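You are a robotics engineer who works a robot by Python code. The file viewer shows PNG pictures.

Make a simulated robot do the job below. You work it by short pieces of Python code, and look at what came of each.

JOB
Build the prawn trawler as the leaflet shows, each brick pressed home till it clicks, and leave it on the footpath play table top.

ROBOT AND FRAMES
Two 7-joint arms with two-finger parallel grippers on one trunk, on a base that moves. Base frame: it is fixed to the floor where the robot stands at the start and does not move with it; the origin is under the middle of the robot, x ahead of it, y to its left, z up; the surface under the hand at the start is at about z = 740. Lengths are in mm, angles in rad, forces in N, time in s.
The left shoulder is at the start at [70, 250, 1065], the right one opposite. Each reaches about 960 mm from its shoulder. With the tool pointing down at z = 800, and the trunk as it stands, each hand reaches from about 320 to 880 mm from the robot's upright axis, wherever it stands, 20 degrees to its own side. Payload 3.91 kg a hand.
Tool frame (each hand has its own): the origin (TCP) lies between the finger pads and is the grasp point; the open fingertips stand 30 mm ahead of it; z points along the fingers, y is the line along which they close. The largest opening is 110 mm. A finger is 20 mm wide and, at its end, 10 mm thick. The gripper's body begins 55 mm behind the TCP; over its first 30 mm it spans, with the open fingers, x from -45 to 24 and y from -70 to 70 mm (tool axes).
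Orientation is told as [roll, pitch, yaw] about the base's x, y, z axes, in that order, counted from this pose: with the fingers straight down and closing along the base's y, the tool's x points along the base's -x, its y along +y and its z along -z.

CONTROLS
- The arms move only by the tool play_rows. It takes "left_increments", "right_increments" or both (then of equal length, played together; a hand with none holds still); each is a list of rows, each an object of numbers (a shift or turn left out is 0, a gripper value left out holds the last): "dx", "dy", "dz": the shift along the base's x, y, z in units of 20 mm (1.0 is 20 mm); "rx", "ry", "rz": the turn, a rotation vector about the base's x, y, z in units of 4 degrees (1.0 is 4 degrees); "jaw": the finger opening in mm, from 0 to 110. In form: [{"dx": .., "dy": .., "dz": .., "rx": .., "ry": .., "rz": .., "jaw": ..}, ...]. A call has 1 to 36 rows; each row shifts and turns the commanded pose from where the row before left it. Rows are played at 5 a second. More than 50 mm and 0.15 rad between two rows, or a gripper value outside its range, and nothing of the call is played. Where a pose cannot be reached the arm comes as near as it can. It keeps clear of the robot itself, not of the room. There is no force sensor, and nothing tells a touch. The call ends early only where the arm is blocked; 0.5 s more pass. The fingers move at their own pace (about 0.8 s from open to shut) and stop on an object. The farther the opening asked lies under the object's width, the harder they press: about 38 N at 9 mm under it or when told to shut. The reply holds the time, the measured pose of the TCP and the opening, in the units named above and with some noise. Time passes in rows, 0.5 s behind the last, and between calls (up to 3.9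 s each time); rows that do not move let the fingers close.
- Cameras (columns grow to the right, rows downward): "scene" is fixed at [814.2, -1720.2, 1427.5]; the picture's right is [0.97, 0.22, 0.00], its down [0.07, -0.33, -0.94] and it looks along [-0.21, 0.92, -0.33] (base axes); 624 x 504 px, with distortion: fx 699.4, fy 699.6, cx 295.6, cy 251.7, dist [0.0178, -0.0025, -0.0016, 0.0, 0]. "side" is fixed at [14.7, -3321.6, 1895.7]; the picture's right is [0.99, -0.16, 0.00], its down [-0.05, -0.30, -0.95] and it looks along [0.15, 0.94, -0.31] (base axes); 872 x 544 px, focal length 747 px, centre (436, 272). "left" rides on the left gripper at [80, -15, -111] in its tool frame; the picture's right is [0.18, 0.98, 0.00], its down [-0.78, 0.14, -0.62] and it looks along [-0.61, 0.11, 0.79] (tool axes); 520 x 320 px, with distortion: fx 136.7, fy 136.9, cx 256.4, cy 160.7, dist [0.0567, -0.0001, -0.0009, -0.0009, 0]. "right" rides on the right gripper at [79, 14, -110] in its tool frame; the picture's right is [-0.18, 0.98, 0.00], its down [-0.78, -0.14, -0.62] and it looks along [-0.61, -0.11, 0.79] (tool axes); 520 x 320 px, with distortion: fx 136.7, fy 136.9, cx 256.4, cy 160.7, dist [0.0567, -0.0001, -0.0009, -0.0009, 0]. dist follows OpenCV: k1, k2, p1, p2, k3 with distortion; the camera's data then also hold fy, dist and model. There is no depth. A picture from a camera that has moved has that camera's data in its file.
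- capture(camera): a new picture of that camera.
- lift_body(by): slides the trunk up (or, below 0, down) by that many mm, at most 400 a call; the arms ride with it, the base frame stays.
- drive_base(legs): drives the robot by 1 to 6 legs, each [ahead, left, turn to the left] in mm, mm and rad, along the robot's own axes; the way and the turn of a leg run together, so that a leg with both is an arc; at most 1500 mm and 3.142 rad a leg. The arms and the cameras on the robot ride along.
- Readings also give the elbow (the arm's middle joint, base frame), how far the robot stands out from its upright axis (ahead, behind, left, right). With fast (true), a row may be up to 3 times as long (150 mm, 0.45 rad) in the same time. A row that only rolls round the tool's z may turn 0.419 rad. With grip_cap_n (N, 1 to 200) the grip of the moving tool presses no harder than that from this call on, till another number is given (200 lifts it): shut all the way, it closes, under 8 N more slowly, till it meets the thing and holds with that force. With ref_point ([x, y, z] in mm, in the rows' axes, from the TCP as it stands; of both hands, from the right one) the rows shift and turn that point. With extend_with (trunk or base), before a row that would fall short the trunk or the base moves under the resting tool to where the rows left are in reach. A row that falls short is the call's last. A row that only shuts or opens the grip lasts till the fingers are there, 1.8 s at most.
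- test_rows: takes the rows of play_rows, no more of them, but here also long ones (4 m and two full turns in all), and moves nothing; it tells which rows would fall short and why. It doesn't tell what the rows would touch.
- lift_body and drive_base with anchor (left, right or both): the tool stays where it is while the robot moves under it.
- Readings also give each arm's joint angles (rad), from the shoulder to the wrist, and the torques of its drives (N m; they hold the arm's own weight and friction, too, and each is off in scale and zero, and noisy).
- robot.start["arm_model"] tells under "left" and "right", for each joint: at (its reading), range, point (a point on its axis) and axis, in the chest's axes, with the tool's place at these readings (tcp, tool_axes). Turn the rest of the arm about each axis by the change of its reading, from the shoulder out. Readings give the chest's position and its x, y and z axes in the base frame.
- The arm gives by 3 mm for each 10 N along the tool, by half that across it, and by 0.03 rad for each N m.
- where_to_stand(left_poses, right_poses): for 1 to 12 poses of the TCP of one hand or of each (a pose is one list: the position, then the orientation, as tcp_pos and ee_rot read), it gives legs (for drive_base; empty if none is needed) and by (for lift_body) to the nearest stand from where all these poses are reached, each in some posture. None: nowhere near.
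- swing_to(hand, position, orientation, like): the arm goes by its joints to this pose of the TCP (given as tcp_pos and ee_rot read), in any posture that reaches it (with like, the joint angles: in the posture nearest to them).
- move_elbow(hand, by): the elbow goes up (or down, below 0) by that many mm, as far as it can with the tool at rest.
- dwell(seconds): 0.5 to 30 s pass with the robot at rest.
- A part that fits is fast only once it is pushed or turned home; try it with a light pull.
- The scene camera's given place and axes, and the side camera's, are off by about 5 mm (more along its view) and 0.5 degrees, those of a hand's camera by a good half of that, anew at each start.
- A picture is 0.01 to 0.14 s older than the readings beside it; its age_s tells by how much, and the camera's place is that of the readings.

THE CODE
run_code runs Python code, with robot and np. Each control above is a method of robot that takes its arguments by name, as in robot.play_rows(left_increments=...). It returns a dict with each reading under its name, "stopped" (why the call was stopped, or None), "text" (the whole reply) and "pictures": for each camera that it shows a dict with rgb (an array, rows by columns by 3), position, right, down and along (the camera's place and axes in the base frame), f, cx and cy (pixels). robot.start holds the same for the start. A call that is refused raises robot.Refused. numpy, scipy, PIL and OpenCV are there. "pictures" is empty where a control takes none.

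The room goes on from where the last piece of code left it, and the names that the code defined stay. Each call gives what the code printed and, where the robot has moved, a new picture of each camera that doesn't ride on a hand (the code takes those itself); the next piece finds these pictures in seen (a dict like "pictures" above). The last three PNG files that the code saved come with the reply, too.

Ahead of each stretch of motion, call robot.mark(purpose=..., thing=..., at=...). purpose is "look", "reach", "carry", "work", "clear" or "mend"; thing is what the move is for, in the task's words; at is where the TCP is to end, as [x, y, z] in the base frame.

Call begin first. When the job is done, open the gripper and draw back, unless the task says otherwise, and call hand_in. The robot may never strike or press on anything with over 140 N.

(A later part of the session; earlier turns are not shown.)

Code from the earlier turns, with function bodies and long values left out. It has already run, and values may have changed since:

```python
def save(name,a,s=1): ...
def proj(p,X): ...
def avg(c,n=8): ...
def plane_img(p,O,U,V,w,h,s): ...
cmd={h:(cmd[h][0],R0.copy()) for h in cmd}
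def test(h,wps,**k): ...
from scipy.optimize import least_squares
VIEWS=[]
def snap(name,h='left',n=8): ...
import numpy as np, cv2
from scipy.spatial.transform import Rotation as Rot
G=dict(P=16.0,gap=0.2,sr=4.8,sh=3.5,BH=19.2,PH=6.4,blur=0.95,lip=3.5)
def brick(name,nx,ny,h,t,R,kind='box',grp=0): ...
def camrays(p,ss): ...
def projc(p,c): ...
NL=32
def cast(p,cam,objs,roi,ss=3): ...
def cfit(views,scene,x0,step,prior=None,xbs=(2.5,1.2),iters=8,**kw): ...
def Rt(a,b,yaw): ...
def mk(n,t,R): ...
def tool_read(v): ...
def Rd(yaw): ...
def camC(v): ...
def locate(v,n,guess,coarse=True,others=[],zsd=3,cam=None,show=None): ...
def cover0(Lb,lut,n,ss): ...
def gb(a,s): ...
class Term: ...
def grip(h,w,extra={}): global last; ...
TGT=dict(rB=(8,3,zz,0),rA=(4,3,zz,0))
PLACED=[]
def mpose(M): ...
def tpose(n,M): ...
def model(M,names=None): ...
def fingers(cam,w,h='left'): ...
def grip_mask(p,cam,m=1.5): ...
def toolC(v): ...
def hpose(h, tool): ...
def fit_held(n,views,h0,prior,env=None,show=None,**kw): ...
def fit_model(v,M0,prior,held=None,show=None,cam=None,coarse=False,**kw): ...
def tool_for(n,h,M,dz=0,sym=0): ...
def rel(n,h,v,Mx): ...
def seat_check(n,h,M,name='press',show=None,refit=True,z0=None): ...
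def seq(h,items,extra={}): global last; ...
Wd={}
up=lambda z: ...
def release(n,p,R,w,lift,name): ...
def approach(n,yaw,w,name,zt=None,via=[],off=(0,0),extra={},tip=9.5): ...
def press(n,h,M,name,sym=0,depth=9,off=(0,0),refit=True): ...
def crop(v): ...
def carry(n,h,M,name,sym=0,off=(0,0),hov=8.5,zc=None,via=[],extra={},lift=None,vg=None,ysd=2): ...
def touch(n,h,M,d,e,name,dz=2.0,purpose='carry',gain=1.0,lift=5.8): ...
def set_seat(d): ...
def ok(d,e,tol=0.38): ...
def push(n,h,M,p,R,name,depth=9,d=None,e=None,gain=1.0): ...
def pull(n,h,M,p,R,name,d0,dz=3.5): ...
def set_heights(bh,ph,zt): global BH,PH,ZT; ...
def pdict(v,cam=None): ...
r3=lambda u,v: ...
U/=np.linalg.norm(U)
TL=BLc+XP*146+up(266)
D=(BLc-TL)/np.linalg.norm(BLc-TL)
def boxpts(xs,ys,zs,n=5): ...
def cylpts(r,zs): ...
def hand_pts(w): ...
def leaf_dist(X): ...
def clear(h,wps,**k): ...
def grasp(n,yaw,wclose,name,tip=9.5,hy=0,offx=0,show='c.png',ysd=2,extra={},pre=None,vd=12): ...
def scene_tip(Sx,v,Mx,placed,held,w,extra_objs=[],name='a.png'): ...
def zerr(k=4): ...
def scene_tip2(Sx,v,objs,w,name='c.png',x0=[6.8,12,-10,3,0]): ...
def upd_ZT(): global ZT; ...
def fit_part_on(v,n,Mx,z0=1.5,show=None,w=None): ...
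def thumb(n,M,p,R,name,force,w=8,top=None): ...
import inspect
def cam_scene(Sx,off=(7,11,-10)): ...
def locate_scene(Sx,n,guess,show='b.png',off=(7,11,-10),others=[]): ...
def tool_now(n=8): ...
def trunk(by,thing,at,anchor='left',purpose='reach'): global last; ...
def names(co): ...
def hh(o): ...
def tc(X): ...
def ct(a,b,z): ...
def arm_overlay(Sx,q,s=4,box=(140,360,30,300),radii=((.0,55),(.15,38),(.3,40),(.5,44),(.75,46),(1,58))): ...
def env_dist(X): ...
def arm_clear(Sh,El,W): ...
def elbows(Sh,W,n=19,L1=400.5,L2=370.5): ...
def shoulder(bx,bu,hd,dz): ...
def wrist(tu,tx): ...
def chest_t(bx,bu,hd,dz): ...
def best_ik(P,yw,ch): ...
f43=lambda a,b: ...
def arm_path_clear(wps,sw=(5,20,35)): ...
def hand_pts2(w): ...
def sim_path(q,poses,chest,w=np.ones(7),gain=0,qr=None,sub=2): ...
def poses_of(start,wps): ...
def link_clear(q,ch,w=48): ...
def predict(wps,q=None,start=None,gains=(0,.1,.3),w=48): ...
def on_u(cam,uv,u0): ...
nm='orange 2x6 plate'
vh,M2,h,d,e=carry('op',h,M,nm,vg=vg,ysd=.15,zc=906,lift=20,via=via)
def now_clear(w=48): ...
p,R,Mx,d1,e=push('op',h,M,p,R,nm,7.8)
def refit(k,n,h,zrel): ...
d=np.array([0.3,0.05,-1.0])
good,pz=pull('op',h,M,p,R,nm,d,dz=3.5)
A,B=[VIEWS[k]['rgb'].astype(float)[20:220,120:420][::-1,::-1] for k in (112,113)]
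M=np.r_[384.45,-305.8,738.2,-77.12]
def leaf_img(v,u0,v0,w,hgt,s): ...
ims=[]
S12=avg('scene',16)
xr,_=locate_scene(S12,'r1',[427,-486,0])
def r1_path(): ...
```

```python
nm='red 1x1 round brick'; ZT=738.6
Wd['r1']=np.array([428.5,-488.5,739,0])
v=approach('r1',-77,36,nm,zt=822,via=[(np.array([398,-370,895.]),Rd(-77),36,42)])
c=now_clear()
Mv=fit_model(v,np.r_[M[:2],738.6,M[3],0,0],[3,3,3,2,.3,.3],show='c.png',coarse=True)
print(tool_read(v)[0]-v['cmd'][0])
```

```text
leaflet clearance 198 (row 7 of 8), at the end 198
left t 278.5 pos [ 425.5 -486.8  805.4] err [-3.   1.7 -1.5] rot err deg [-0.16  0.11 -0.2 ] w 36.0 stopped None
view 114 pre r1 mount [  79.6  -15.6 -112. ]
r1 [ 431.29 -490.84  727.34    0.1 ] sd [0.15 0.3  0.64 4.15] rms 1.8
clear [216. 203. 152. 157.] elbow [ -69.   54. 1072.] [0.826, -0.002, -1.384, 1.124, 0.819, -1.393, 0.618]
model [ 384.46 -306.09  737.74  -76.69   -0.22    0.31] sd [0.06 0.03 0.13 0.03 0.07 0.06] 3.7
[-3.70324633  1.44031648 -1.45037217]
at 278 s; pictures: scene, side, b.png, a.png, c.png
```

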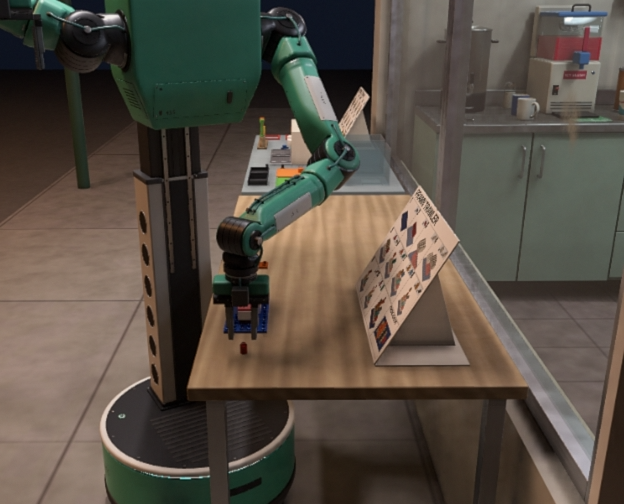

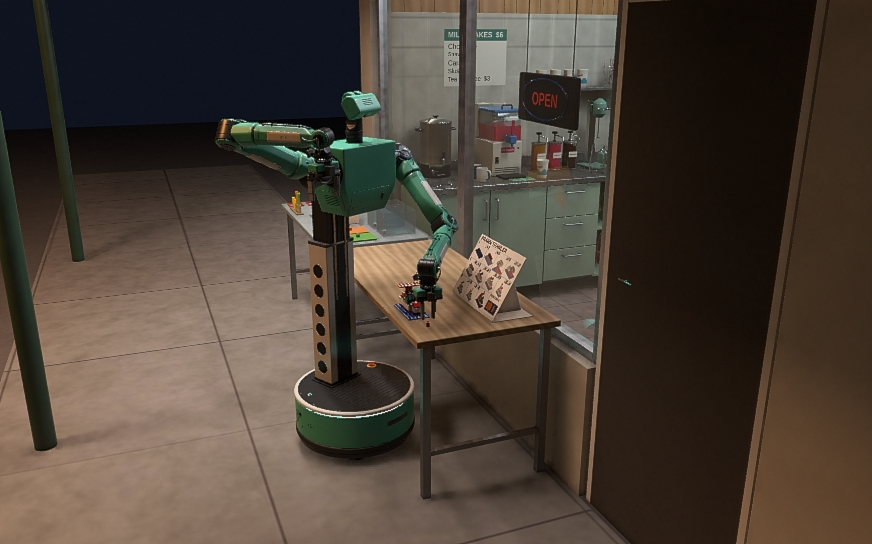

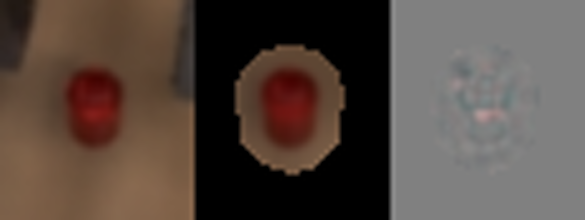

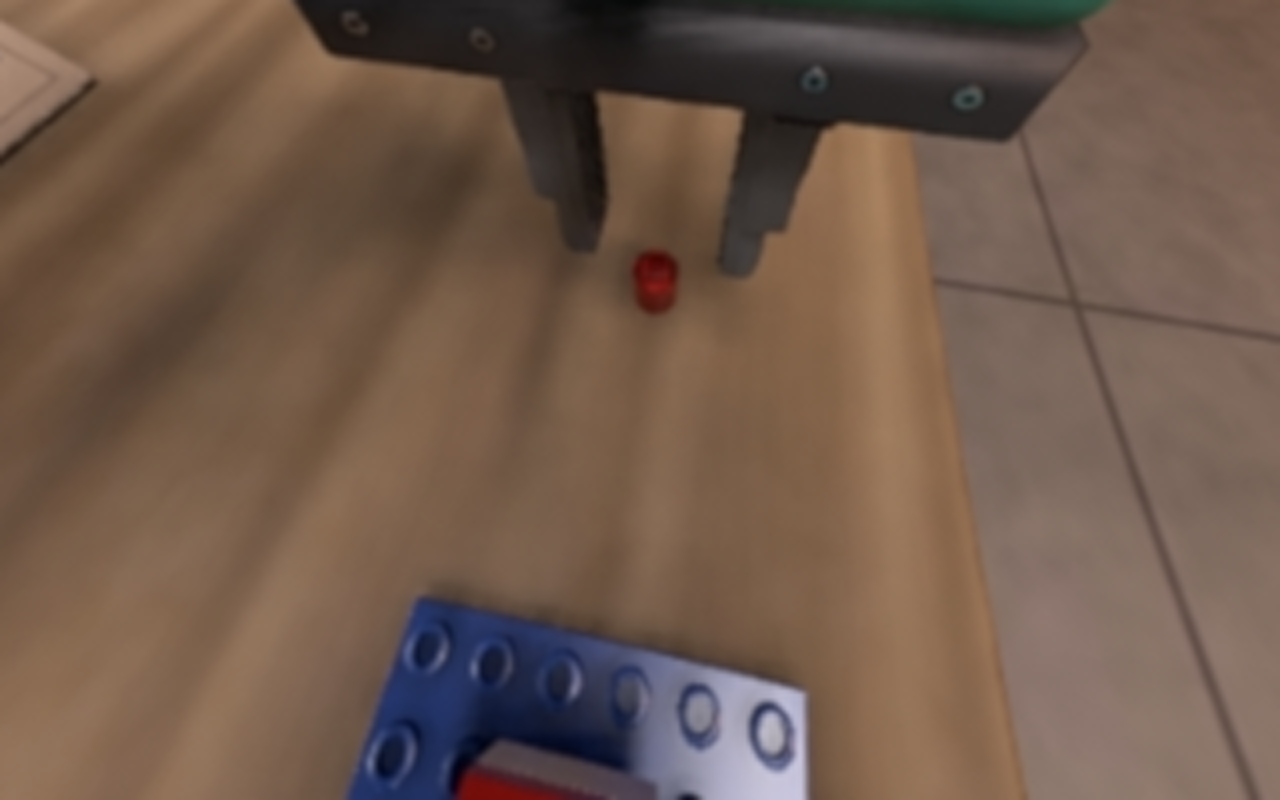

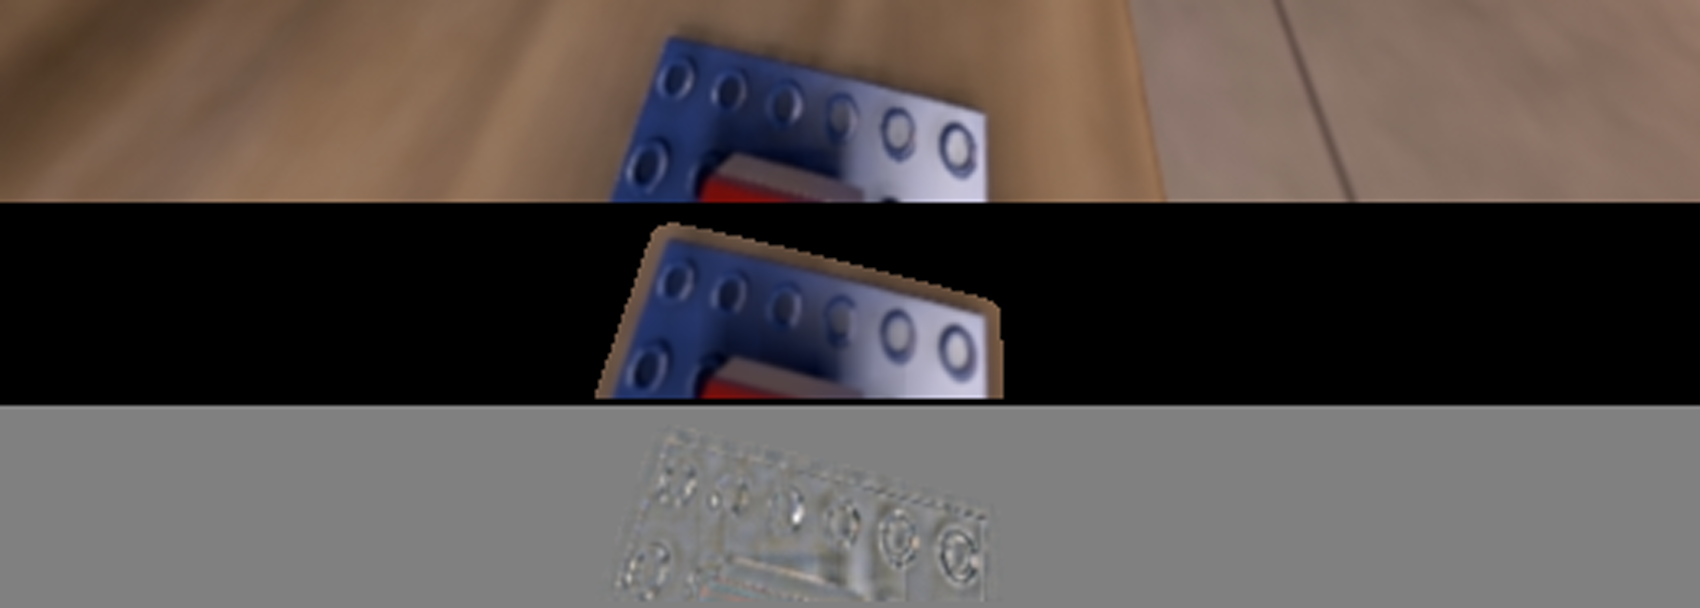

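```python
src=open('rend.py').read(); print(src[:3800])
def table_z(Mv,xy):
    t_,R_=mpose(Mv); n_=R_[:,2]; return t_[2]-(n_[:2]@(np.array(xy)-t_[:2]))/n_[2]
print(table_z(Mv,[429,-486]),table_z(Mv,[406,-398]))
```

```text
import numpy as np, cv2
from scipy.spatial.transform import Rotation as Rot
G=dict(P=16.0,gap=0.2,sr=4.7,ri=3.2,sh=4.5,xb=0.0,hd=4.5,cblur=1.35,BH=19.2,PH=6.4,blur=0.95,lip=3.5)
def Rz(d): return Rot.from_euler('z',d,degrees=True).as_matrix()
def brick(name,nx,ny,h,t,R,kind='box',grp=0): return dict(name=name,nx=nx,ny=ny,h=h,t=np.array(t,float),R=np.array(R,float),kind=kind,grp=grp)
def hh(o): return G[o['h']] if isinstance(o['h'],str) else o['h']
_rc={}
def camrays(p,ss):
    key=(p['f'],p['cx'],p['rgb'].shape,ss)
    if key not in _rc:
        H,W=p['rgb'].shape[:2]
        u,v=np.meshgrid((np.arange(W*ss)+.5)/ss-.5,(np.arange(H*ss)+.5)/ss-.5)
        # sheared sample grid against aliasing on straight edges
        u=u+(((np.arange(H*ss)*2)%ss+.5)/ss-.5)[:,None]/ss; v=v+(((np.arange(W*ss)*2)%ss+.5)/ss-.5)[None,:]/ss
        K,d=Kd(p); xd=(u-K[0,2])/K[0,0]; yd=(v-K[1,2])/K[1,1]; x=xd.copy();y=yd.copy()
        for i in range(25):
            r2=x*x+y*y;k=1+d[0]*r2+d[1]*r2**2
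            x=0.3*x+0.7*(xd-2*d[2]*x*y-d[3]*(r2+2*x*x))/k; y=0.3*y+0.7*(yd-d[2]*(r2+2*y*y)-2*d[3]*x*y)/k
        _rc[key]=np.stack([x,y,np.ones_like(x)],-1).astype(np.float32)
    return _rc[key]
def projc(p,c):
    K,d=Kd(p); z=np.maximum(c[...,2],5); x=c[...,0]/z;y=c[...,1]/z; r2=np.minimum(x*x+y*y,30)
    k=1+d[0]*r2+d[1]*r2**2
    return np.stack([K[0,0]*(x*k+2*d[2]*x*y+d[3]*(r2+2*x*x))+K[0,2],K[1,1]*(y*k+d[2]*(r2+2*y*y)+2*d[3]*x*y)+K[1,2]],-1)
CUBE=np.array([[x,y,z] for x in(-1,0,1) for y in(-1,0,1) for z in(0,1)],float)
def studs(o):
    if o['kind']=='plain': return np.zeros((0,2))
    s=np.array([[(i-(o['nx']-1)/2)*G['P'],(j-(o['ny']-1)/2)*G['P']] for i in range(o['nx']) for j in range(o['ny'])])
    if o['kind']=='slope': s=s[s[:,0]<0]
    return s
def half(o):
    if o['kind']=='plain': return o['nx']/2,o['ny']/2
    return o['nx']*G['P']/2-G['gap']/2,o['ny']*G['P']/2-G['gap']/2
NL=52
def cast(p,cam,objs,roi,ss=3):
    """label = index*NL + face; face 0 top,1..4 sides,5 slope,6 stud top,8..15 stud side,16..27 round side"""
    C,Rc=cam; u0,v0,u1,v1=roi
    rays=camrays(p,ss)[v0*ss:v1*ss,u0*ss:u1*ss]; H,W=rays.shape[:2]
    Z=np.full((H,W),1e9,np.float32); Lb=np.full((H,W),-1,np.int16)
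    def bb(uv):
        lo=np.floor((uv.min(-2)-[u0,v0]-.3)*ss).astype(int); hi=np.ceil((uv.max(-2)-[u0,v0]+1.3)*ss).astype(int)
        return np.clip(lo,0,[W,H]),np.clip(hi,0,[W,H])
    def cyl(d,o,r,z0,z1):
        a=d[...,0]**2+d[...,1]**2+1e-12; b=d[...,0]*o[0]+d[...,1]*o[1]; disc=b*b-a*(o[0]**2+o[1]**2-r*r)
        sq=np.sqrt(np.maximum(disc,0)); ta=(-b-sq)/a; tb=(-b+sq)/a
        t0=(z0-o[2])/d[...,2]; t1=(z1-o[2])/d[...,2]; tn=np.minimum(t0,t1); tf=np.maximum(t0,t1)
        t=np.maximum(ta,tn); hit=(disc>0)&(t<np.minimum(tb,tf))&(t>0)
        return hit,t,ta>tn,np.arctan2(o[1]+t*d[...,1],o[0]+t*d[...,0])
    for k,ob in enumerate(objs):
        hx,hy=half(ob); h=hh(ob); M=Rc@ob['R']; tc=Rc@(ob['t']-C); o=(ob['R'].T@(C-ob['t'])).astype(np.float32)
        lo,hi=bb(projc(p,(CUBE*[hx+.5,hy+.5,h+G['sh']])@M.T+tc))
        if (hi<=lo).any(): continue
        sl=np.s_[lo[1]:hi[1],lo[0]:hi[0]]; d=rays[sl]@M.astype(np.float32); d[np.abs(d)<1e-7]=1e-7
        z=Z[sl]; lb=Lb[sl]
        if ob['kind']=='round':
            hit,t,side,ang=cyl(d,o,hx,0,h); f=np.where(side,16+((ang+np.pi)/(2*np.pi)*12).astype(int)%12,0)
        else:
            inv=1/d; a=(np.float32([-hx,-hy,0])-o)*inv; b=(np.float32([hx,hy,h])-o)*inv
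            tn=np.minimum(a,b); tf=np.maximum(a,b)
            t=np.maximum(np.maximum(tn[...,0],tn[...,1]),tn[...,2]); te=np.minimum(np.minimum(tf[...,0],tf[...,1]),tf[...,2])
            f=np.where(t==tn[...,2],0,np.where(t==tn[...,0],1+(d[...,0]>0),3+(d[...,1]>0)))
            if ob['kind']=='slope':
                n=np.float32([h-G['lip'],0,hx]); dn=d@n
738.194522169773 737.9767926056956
at 278 s; pictures: none, as the robot has not moved
```

```python
ZT=738.1
G0=dict(G)
for gp in (0.3,0.8,1.3,1.8):
    G['gap']=gp; x_=locate(v,'r1',[430,-486,ZT,0],zsd=.05,show='b.png')
G.update(G0)
G['gap']=1.0; Wd['r1']=locate(v,'r1',[430,-486,ZT,0],zsd=.05); G.update(G0)
vg,h=grasp('r1',-77,4,nm,tip=9.8,pre=16)
save('a.png',vg['rgb'][:200,100:420][::-1,::-1],4)
Mv=fit_model(vg,Mv,[3,3,3,2,.3,.3],show='b.png',coarse=True); print(table_z(Mv,vg['cmd'][0][:2]),vg['cmd'][0],tool_read(vg)[0]-vg['cmd'][0])
```

```text
r1 [ 429.49 -486.19  738.09   -2.53] sd [0.13 0.15 0.05 4.49] rms 1.9
r1 [ 429.41 -486.15  738.09    3.01] sd [0.12 0.15 0.05 3.94] rms 1.8
r1 [ 429.42 -486.3   738.11   -3.66] sd [0.1  0.12 0.05 3.52] rms 1.9
r1 [ 429.34 -486.13  738.09    1.34] sd [0.11 0.13 0.05 4.29] rms 1.8
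r1 [ 429.34 -486.07  738.1    -1.35] sd [0.12 0.14 0.05 3.27] rms 1.8
leaflet clearance 214 (row 3 of 4), at the end 214
left t 280.1 pos [ 425.5 -484.5  776.5] err [-3.7  1.9 -1.4] rot err deg [-0.16  0.11 -0.2 ] w 14.2 stopped None
view 115 grip r1 mount [  78.8  -15.  -110.9]
held r1 [-1.29  0.37 39.81 -2.19 -0.    0.  ] sd [0.17 0.17 0.1  1.74 0.1  0.1 ] [2.6]
model [ 384.59 -306.06  739.74  -76.66    0.71   -0.01] sd [0.04 0.02 0.11 0.02 0.07 0.06] 3.6
737.5102075453965 [ 429.21336633 -486.40453267  777.9       ] [-4.02936252  1.33936981 -1.90030457]
at 280 s; pictures: scene, side, c.png, a.png, b.png
```

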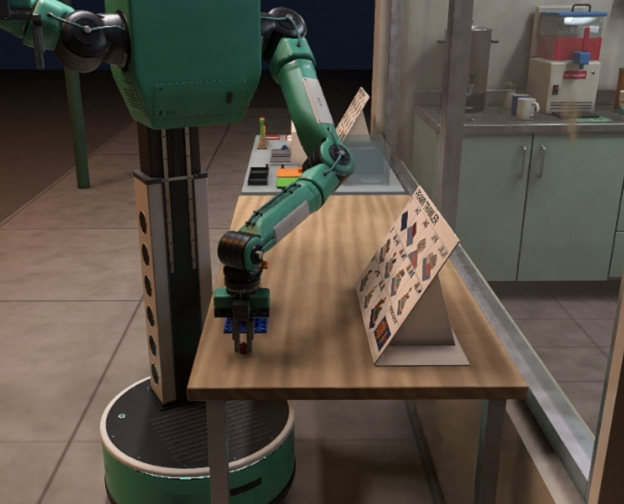

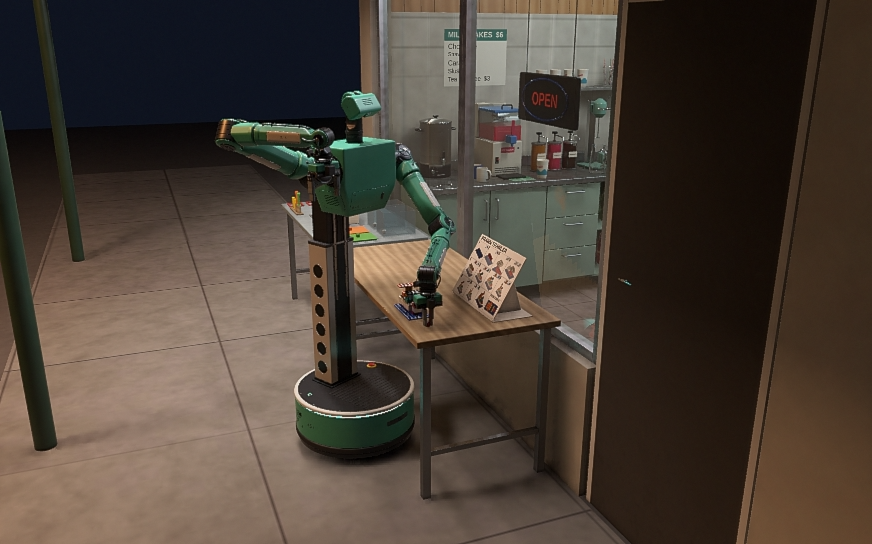

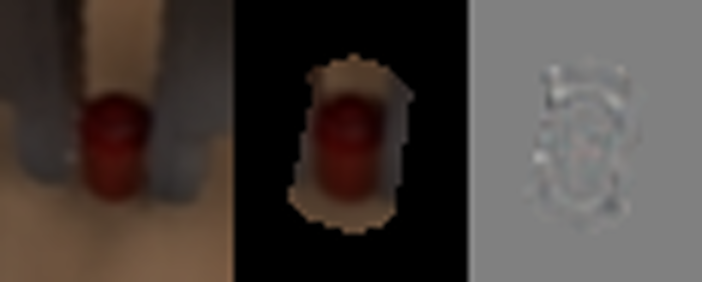

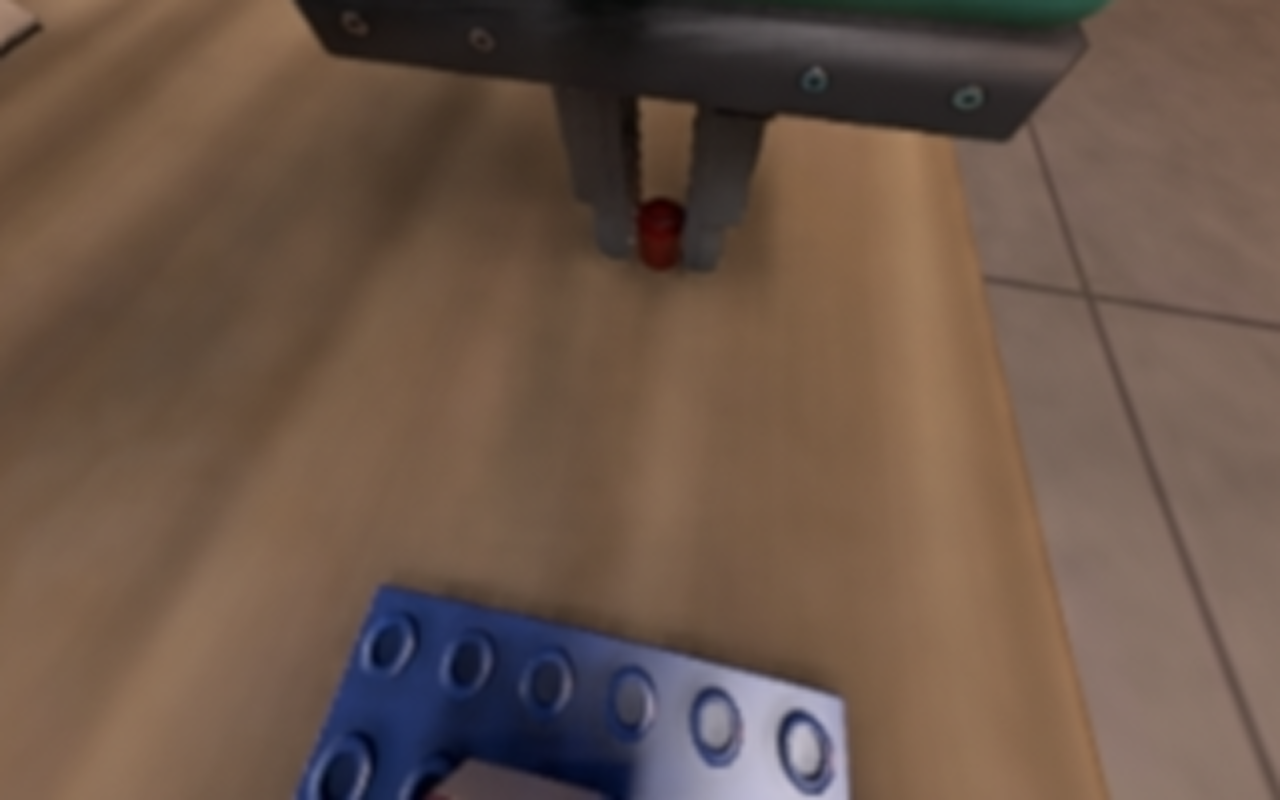

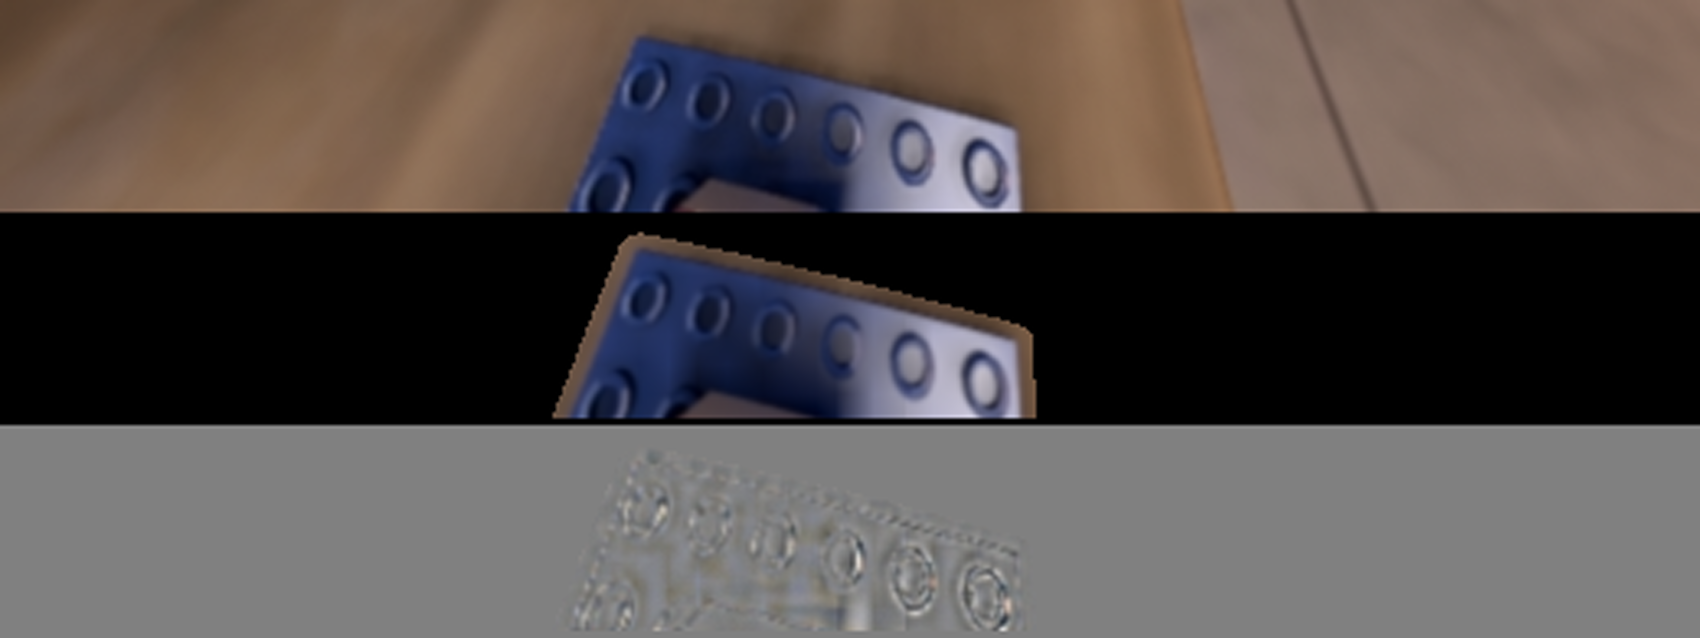

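```python
def fit_round1(n,views,h0,envs=None,pitch=.1,show='c.png',zsd=.05,ysd=.3):
    """held 1x1: x,y,z,pitch,size"""
    G0=dict(G)
    def sc(x,k):
        v=views[k]; cam=camC(v); v['held']=True; t_,R_=hpose([x[0],x[1],x[2],0,x[3],0],toolC(v)); s=x[4]
        o=brick(n,1-s/16,1-s/16,G['BH']-s/2,t_+R_[:,2]*s/4,R_,'round1')
        o['kind']='round'; return cam,[o]+fingers(cam,v['state']['left_width'])+((envs[k] or []) if envs else [])
    return sc
for gp in (0.3,1.0,1.7):
    G['gap']=gp
    for ps in (.1,4):
        h_=fit_held('r1',[vg],[-1,0.2,39.6,0,0,0],[3,1,.05,.01,ps,.01]); h_=fit_held('r1',[vg],h_*[1,1,1,0,ps>1,0],[3,1,.05,.01,ps,.01],show='c.png' if ps<1 else 'b.png')
G.update(G0)
A=np.concatenate([VIEWS[k]['rgb'][115:160,232:277][::-1,::-1] for k in (114,115)],1)
save('a.png',np.clip(A.astype(float)*1.8,0,255).astype(np.uint8),16)
for k in (114,115):
    v_=VIEWS[k]; q_=pdict(v_); print(k,[proj(q_,np.array([[429.34,-486.07,738.2+z_]])).round(1) for z_ in (0,19.7,24.2)])
```

```text
held r1 [-1.14  0.11 39.6  -0.   -0.    0.  ] sd [0.16 0.18 0.05 0.01 0.1  0.01] [2.6]
held r1 [-1.16  0.08 39.6  -0.   -0.    0.  ] sd [0.16 0.18 0.05 0.01 0.1  0.01] [2.6]
held r1 [-1.53 -0.29 39.6  -0.   -6.15  0.  ] sd [0.21 0.15 0.05 0.01 1.26 0.01] [2.3]
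held r1 [-1.54 -0.16 39.61 -0.   -6.47 -0.  ] sd [0.2  0.15 0.05 0.01 1.23 0.01] [2.3]
held r1 [-0.88  0.2  39.61 -0.   -0.01  0.  ] sd [0.14 0.15 0.05 0.01 0.1  0.01] [2.3]
held r1 [-0.88  0.19 39.61 -0.   -0.01  0.  ] sd [0.15 0.15 0.05 0.01 0.1  0.01] [2.3]
held r1 [-0.96  0.19 39.6  -0.   -0.51  0.  ] sd [0.2  0.16 0.05 0.01 1.26 0.01] [2.3]
held r1 [-0.82  0.18 39.61 -0.   -0.59  0.  ] sd [0.22 0.15 0.05 0.01 1.34 0.01] [2.3]
held r1 [-0.67  0.17 39.6  -0.    0.    0.  ] sd [0.14 0.15 0.05 0.01 0.1  0.01] [2.3]
held r1 [-0.56  0.1  39.61 -0.    0.    0.  ] sd [0.13 0.14 0.05 0.01 0.1  0.01] [2.2]
held r1 [-0.44  0.15 39.6  -0.    0.84  0.  ] sd [0.21 0.14 0.05 0.01 1.26 0.01] [2.2]
held r1 [-0.44  0.16 39.6  -0.    1.03  0.  ] sd [0.21 0.14 0.05 0.01 1.28 0.01] [2.2]
114 [array([[255.6, 125.6]]), array([[255.5, 131.8]]), array([[255.5, 133.4]])]
115 [array([[254.4, 136.3]]), array([[254.2, 144.4]]), array([[254.1, 146.4]])]
at 280 s; pictures: c.png, b.png, a.png
```

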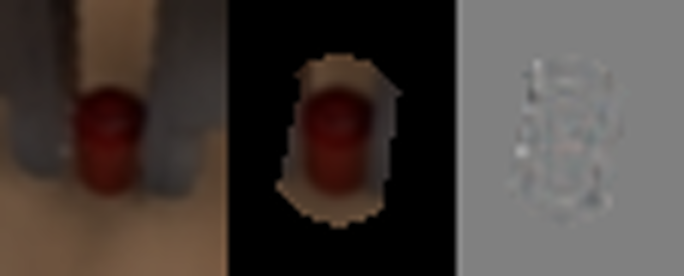

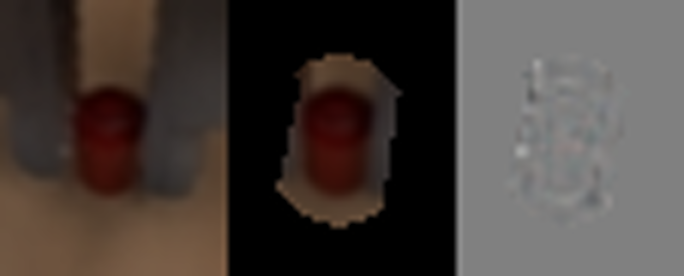

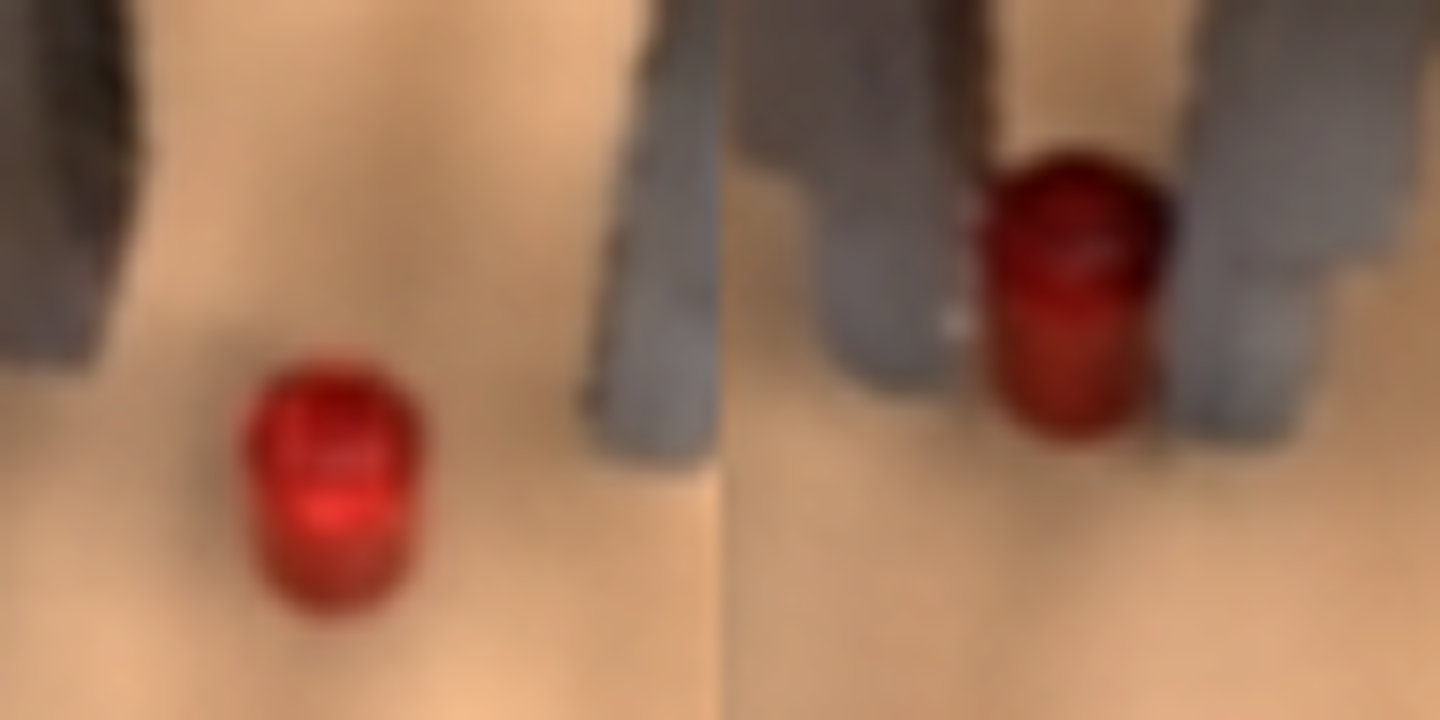

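```python
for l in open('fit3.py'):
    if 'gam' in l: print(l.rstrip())
for gm in (1,2.2):
    G['gamma']=gm
    for gp in (0.3,0.9,1.5):
        G['gap']=gp; print(gm,gp,end=' ')
        h_=fit_held('r1',[vg],[-0.7,0.2,39.6,0,0,0],[3,1,.05,.01,.05,.01])
        print('     ',end=''); x_=locate(VIEWS[114],'r1',[429.3,-486.1,738.1,0],zsd=.05,coarse=False)
G.update(G0)
```

```text
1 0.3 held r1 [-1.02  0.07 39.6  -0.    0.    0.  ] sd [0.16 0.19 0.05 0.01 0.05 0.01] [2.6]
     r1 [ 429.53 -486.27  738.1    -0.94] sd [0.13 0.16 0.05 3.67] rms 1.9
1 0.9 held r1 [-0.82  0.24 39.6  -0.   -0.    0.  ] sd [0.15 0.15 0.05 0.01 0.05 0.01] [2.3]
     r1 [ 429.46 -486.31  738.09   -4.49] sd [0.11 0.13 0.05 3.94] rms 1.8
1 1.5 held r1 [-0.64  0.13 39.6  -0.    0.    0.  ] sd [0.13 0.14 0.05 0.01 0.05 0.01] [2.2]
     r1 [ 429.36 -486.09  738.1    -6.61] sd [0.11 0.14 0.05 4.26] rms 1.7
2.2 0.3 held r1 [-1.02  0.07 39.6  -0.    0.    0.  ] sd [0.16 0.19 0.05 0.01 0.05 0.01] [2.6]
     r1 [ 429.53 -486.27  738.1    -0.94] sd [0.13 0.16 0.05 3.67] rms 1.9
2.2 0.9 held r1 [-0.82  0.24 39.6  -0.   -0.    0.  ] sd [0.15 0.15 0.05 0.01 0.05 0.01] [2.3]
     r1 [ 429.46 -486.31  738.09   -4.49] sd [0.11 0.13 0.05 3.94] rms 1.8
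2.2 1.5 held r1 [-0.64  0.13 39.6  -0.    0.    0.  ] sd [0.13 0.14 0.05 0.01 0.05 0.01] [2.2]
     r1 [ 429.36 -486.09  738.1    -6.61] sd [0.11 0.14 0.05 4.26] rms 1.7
at 280 s; pictures: none, as the robot has not moved
```

```python
def lin(v,g_=2.2):
    q_={k:v[k] for k in v if k in('f','fy','cx','cy','dist','position','right','down','along','name','hand','state','cmd','model')}
    a_=(np.clip(v['rgb'].astype(np.float32),0,255)/255)**g_; q_['rgb']=(a_*255*0.5/0.5**g_).astype(np.float32); return q_
print(vg['rgb'].dtype,list(vg))
for gm in (1.6,2.2):
    l1,l0=lin(vg,gm),lin(VIEWS[114],gm)
    for gp in (0.3,0.9):
        G['gap']=gp; print(gm,gp,end=' ')
        h_=fit_held('r1',[l1],[-0.7,0.2,39.6,0,0,0],[3,1,.05,.01,.05,.01],show='c.png')
        print('     ',end=''); x_=locate(l0,'r1',[429.3,-486.1,738.1,0],zsd=3,coarse=False)
    G.update(G0); locate(lin(VIEWS[101],gm),'blk',[631.3,130.6,738,10.7],coarse=False)
G.update(G0)
```

```text
uint8 ['position', 'right', 'down', 'along', 'f', 'cx', 'cy', 'fy', 'dist', 'model', 'age_s', 'rgb', 'f32', 'possd', 'name', 'hand', 'state', 'cmd', 'held']
1.6 0.3 held r1 [-0.74 -0.08 39.61 -0.   -0.   -0.  ] sd [0.2  0.2  0.05 0.01 0.05 0.01] [2.1]
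     r1 [ 430.01 -488.09  733.88   -6.39] sd [0.21 0.42 0.89 5.2 ] rms 1.8
1.6 0.9 held r1 [-0.68  0.1  39.6  -0.   -0.    0.  ] sd [0.15 0.17 0.05 0.01 0.05 0.01] [1.9]
     r1 [ 429.3  -486.27  738.05   -3.36] sd [0.19 0.41 0.79 5.12] rms 1.9
blk [631.2  131.24 738.58  10.79] sd [0.07 0.08 0.16 0.1 ] rms 2.3
2.2 0.3 held r1 [-0.84 -0.24 39.6  -0.   -0.   -0.  ] sd [0.21 0.2  0.05 0.01 0.05 0.01] [1.6]
     r1 [ 429.4  -486.72  736.45    7.45] sd [0.22 0.46 0.92 6.08] rms 1.9
2.2 0.9 held r1 [-0.69 -0.11 39.6  -0.   -0.   -0.  ] sd [0.2  0.2  0.05 0.01 0.05 0.01] [1.5]
     r1 [ 429.72 -487.86  734.15    0.04] sd [0.22 0.54 1.21 4.29] rms 1.9
blk [631.12 131.33 738.88  10.75] sd [0.07 0.09 0.18 0.11] rms 2.4
at 280 s; pictures: c.png
```

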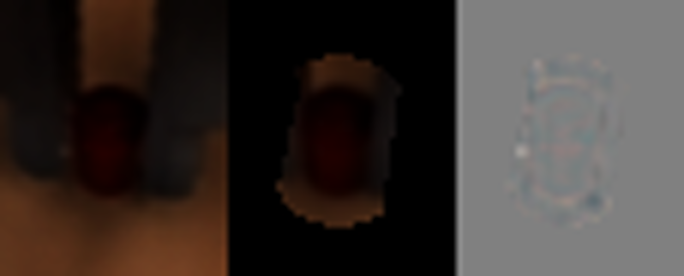

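```python
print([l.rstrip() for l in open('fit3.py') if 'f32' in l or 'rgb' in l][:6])
def lin(v,g_=2.0):
    q_={k:v[k] for k in v if k not in('rgb','f32') and not k.startswith('_')}
    a_=(np.clip(v['f32'].astype(np.float32),0,255)/255)**g_; q_['rgb']=q_['f32']=(a_*255*0.4/0.4**g_).astype(np.float32); return q_
Psave=list(PLACED)
for k,n_,h_ in ((105,'blk',[0.2,0.2,34.0,89.85,0,0]),(111,'op',[-1.64,0.22,33.9,90,0,0])):
    PLACED[:]=Psave[:Psave.index(n_)]
    try:
        lv=lin(VIEWS[k]); x_=np.r_[M[:2],lv['cmd'][0][2]-h_[2]-TGT[n_][2]+0.5,M[3],0.1,-0.2]
        for it in range(2): x_=fit_model(lv,x_,[3,3,5,2,.3,.3],held=(n_,np.array(h_)),coarse=it==0)
        h3=fit_held(n_,[lv],np.array(h_),[3,1,1.5,1,.1,.1],env=[model(x_)]); rel(n_,h3,lv,x_)
    finally: PLACED[:]=Psave
```

```text
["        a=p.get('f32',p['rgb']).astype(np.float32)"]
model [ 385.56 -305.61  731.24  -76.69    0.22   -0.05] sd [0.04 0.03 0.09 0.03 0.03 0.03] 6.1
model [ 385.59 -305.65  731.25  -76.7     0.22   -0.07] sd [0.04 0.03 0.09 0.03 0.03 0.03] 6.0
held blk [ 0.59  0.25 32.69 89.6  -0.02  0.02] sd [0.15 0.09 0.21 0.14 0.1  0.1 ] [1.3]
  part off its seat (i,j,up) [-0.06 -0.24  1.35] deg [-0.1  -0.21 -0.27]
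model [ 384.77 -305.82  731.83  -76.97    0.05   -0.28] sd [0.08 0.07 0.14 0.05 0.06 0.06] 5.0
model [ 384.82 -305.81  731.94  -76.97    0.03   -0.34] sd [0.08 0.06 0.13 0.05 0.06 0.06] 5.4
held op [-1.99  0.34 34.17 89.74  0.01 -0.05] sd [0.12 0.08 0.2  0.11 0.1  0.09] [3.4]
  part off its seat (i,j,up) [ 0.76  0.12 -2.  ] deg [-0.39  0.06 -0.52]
at 280 s; pictures: none, as the robot has not moved
```

```python
from scipy.ndimage import map_coordinates,binary_erosion,binary_dilation
def hp(v):
    a_=np.log(v['f32'].astype(np.float32)+12); return cv2.GaussianBlur(a_,(0,0),0.7)-cv2.GaussianBlur(a_,(0,0),4)
def shift_of(v0,v1,Mx,n,h,names=None,x0=(0,0,0),rot=0.15,verbose=True):
    """how the held part moved against the model from v0 to v1 (i,j,up) and the turn"""
    cam=camC(v0); C,Rc=cam; objs=model(Mx); nmod=len(objs); alln=['plate']+PLACED
    ex=[mk(n,*hpose(h,toolC(v0)))]+fingers(cam,v0['state']['left_width']+0.5)
    H_,W_=v0['rgb'].shape[:2]; Lb,Z=cast(v0,cam,objs+ex,(0,0,W_,H_),1); Lb=Lb.astype(int); idx=np.where(Lb>=0,Lb//NL,-1)
    mm=(idx>=0)&(idx<nmod) if names is None else np.isin(idx,[alln.index(a) for a in names])
    bad=binary_dilation(idx>=nmod,iterations=4); bad[172:]=True
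    Zm=np.where(mm,Z,1e9).astype(np.float32); Zd=np.where(mm,Zm,cv2.erode(Zm,np.ones((3,3))))
    m_=(Zd<1e8)&~bad
    if names is not None: m_&=~(Z<Zd-3)
    X=(camrays(v0,1)[m_]*Zd[m_][:,None])@Rc+C
    A,B=hp(v0),hp(v1); t0=hpose(h,toolC(v0))[0]; Rm=mpose(Mx)[1]; ref=A[m_]
    uv0=projc(v0,(X-C)@Rc.T); vv,uu=np.nonzero(m_); cor=np.c_[uu,vv]-uv0
    def rs(x):
        Q=Rot.from_rotvec(Rm@np.radians(x[3:6])).as_matrix(); C2=t0+Q@(C-t0)+Rm@x[:3]; R2=Rc@Q.T
        uv=projc(v0,(X-C2)@R2.T)+cor
        val=np.stack([map_coordinates(B[...,c],[uv[:,1],uv[:,0]],order=3,mode='nearest') for c in range(3)],1)
        return np.r_[(val-ref).ravel()/0.03/3,x[3:6]/rot]
    r_=least_squares(rs,np.r_[x0,0,0,0],loss='soft_l1',f_scale=0.5,diff_step=None,x_scale=[1,1,1,.3,.3,.3],max_nfev=25,jac=lambda x:np.stack([(rs(x+np.eye(6)[i]*.05)-rs(x-np.eye(6)[i]*.05))/.1 for i in range(6)],1))
    sd=np.sqrt(np.diag(np.linalg.inv(r_.jac.T@r_.jac)))
    if verbose: print('  moved (i,j,up)',r_.x[:3].round(2),'turn',r_.x[3:].round(2),'sd',sd[:3].round(2),'n',len(X))
    return r_.x
Psave=list(PLACED); PLACED[:]=Psave[:Psave.index('op')]
try:
    hop=np.array([-1.64,0.22,33.9,90,0,0]); M110=np.array([384.57,-305.73,737.2,-77.03,0.07,-0.26])
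    for k,z_ in ((109,6),(111,-3),(112,-3),(113,-3)): shift_of(VIEWS[110],VIEWS[k],M110,'op',hop,x0=(0,0,z_))
finally: PLACED[:]=Psave
```

```text
moved (i,j,up) [-0.17  1.32  5.93] turn [0.07 0.02 0.6 ] sd [0.07 0.06 0.07] n 3932
  moved (i,j,up) [ 0.03 -0.04 -2.9 ] turn [-0.01  0.01 -0.07] sd [0.06 0.04 0.07] n 3932
  moved (i,j,up) [ 0.01  0.05 -2.76] turn [-0.06  0.01 -0.05] sd [0.06 0.04 0.06] n 3932
  moved (i,j,up) [-0.02  0.03 -2.79] turn [-0.05 -0.07 -0.02] sd [0.06 0.04 0.06] n 3932
at 280 s; pictures: none, as the robot has not moved
```

```python
h=np.array([-0.7,0.18,39.6,0,0,0]); M[2]=738.6
p,R=tool_for('r1',h,M[:4]); ph=p+up(9); print(p)
wps=[(cmd['left'][0]+up(26),cmd['left'][1],None,24),(np.array([432,-395,884.]),R,None,42),(np.r_[ph[:2]+[1,-5],917.],R,None,42),(ph+up(6),R,None,12),(ph,R,None,7)]
predict(wps,w=16)
robot.mark(purpose='carry',thing=nm,at=p.round().tolist())
seq('left',[('path',wps)])
vh=snap('hover r1',n=16); save('a.png',vh['rgb'][:200,100:420][::-1,::-1],4)
M2=fit_model(vh,np.r_[M[:4],0,0],[3,3,3,2,.3,.3],held=('r1',h),show='b.png',coarse=True); d,e=rel('r1',h,vh,M2)
c=now_clear(16)
```

```text
[ 414.19566076 -257.24778001  894.1       ]
gain 0 min hand/fore/elbow/upper [221. 127.  56.  61.] rows [0 9 6 6] of 10 end [241. 127.  62.  67.] elbow [  71.  -86. 1064.] q [ 0.7   0.48 -1.4   2.07  0.77 -1.68  0.97] margin 0.30
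gain 0.1 min hand/fore/elbow/upper [221. 130.  65.  70.] rows [0 9 6 6] of 10 end [241. 130.  68.  73.] elbow [ 100.  -39. 1124.] q [ 0.94  0.49 -1.66  2.07  0.89 -1.51  1.12] margin 0.39
gain 0.3 min hand/fore/elbow/upper [221. 137.  75.  80.] rows [0 9 6 6] of 10 end [241. 137.  78.  83.] elbow [ 105.  -22. 1147.] q [ 1.02  0.48 -1.75  2.07  0.93 -1.45  1.17] margin 0.40
left t 282.6 pos [ 411.2 -256.5  901.4] err [-3.   0.7 -1.7] rot err deg [-0.16  0.12 -0.08] w 14.2 stopped None
view 116 hover r1 mount [  79.6  -14.  -112. ]
model [ 384.55 -305.22  737.79  -76.97   -0.03    0.11] sd [0.07 0.07 0.12 0.04 0.05 0.05] 3.7
  part off its seat (i,j,up) [ 0.65 -0.36  9.89] deg [ 0.11  0.   -0.15]
clear [241. 127.  63.  68.] elbow [  70.  -84. 1062.] [0.695, 0.482, -1.401, 2.068, 0.764, -1.677, 0.965]
at 283 s; pictures: scene, side, a.png, b.png
```

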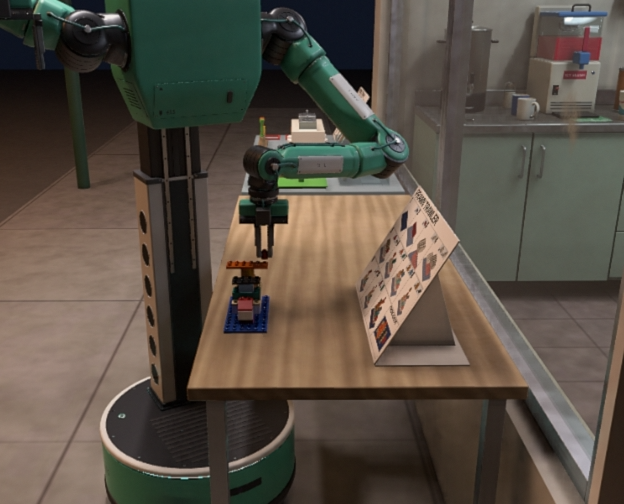

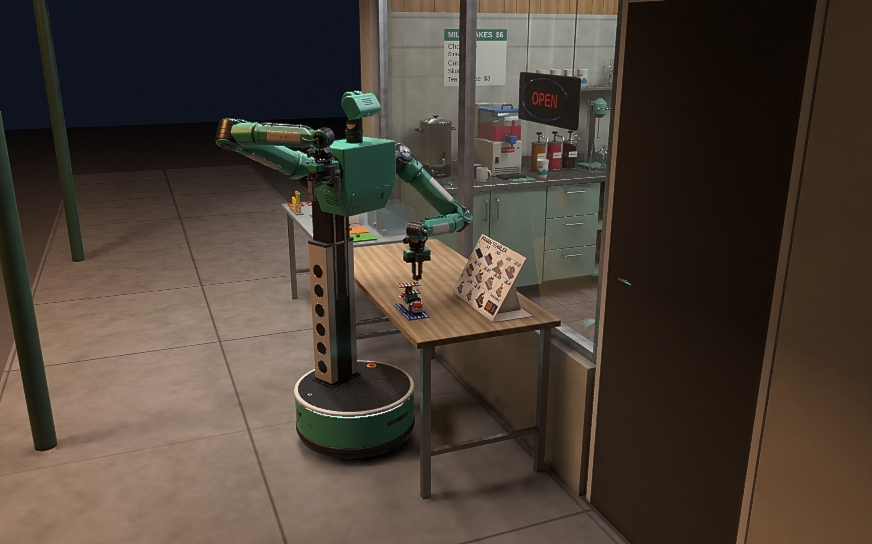

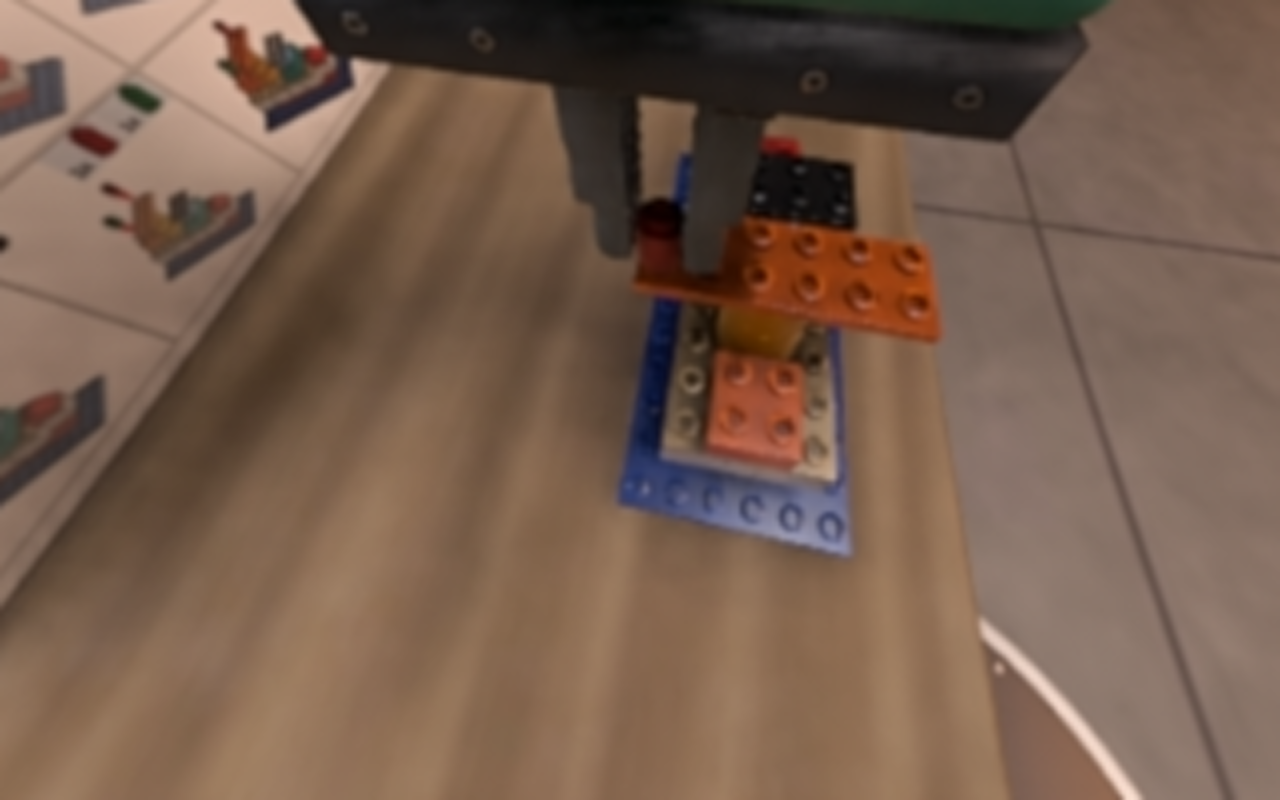

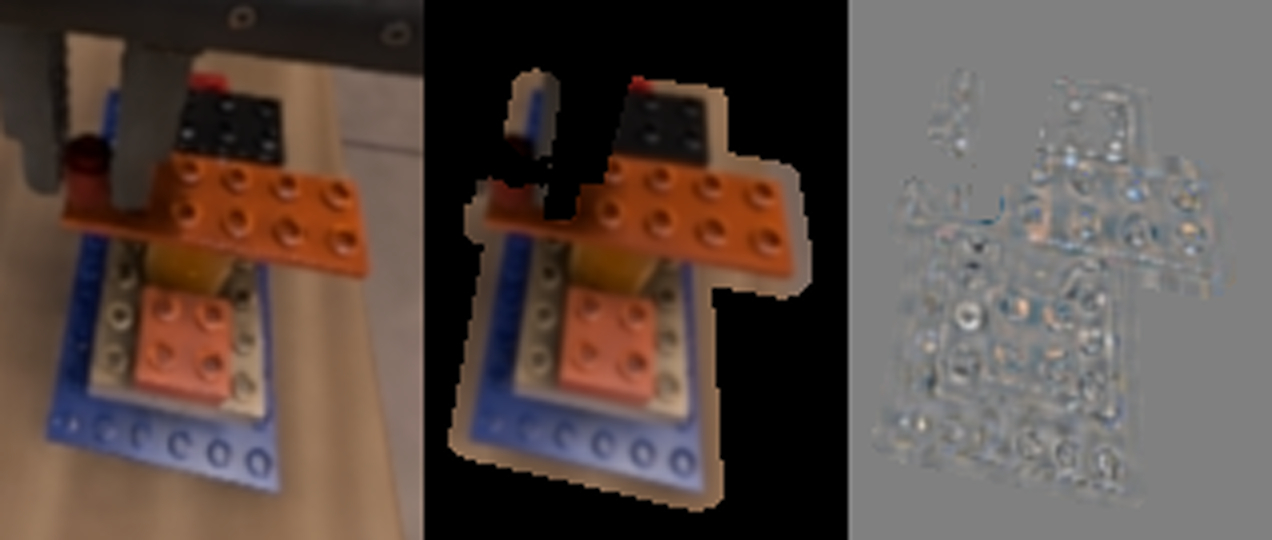

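```python
def fit_local(v,n,h,Mx,zr,zsd=.05,show=None):
    """pose of the held part over its seat, from the orange plate alone, at a given height zr"""
    cam=camC(v); v['held']=True; ex=[mk(n,*hpose(h,toolC(v)))]+fingers(cam,v['state']['left_width'])
    t0,_=tpose(n,Mx); th=hpose(h,toolC(v))[0]; top_,Rop=tpose('op',Mx); Rm=mpose(Mx)[1]; rest=model(Mx,[a for a in PLACED if a!='op'])
    def sc(x,k):
        Q=Rm@Rt(x[4],x[5],x[3])@Rm.T; seat=th-Rm@x[:3]
        return cam,[mk('op',seat+Q@(top_-t0),Q@Rop)]+rest+ex
    d0=Rm.T@(th-t0)
    x=np.r_[d0[0]-0.5*(zr-d0[2]),d0[1],zr,0,0,0]
    for it in range(2): x,sd,T=cfit([v],sc,x,[.4,.4,.5,.4,.6,.6],prior=[3,3,zsd,.3,.1,.1],focus=[0],iters=7,xbs=(1.5,) if it==0 else ())
    print('  local',x.round(2),'sd',sd[:3].round(2),round(T[0].rms,1))
    if show: save(show,T[0].show(6))
    return x
for vv_ in (vh,lin(vh)):
    for zr,zs in ((9,.05),(9,3)): fit_local(vv_,'r1',h,M2,zr,zs,show='b.png')
lv=lin(vh); x_=fit_model(lv,M2,[3,3,3,2,.3,.3],held=('r1',h)); rel('r1',h,lv,x_)
G['gap']=0.6; h_=fit_held('r1',[lin(vg),lv],h,[3,1,.05,.01,.05,.01],env=[None,model(x_)],show='c.png'); G.update(G0)
A,B=[k['f32'][125:160,238:272][::-1,::-1] for k in (vg,vh)]
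save('a.png',np.clip(np.concatenate([A,B],1)*2.2,0,255).astype(np.uint8),18)
```

```text
local [ 0.69 -0.4   9.01 -0.27  0.18 -0.  ] sd [0.1  0.08 0.05] 3.2
  local [ 0.22 -0.28  9.68 -0.48  0.07  0.05] sd [0.13 0.1  0.2 ] 3.2
  local [ 0.73 -0.59  9.01 -0.37 -0.02 -0.04] sd [0.11 0.09 0.05] 4.9
  local [ 0.98 -0.58  8.45 -0.39  0.05 -0.02] sd [0.15 0.11 0.22] 5.1
model [ 384.48 -305.28  738.31  -77.07   -0.14    0.03] sd [0.08 0.06 0.12 0.04 0.05 0.05] 6.1
  part off its seat (i,j,up) [ 0.81 -0.24  9.41] deg [ 0.06  0.13 -0.05]
held r1 [-0.56  0.02 39.6   0.   -0.    0.  ] sd [0.12 0.11 0.05 0.01 0.05 0.01] [2.2, 2.3]
at 283 s; pictures: b.png, c.png, a.png
```

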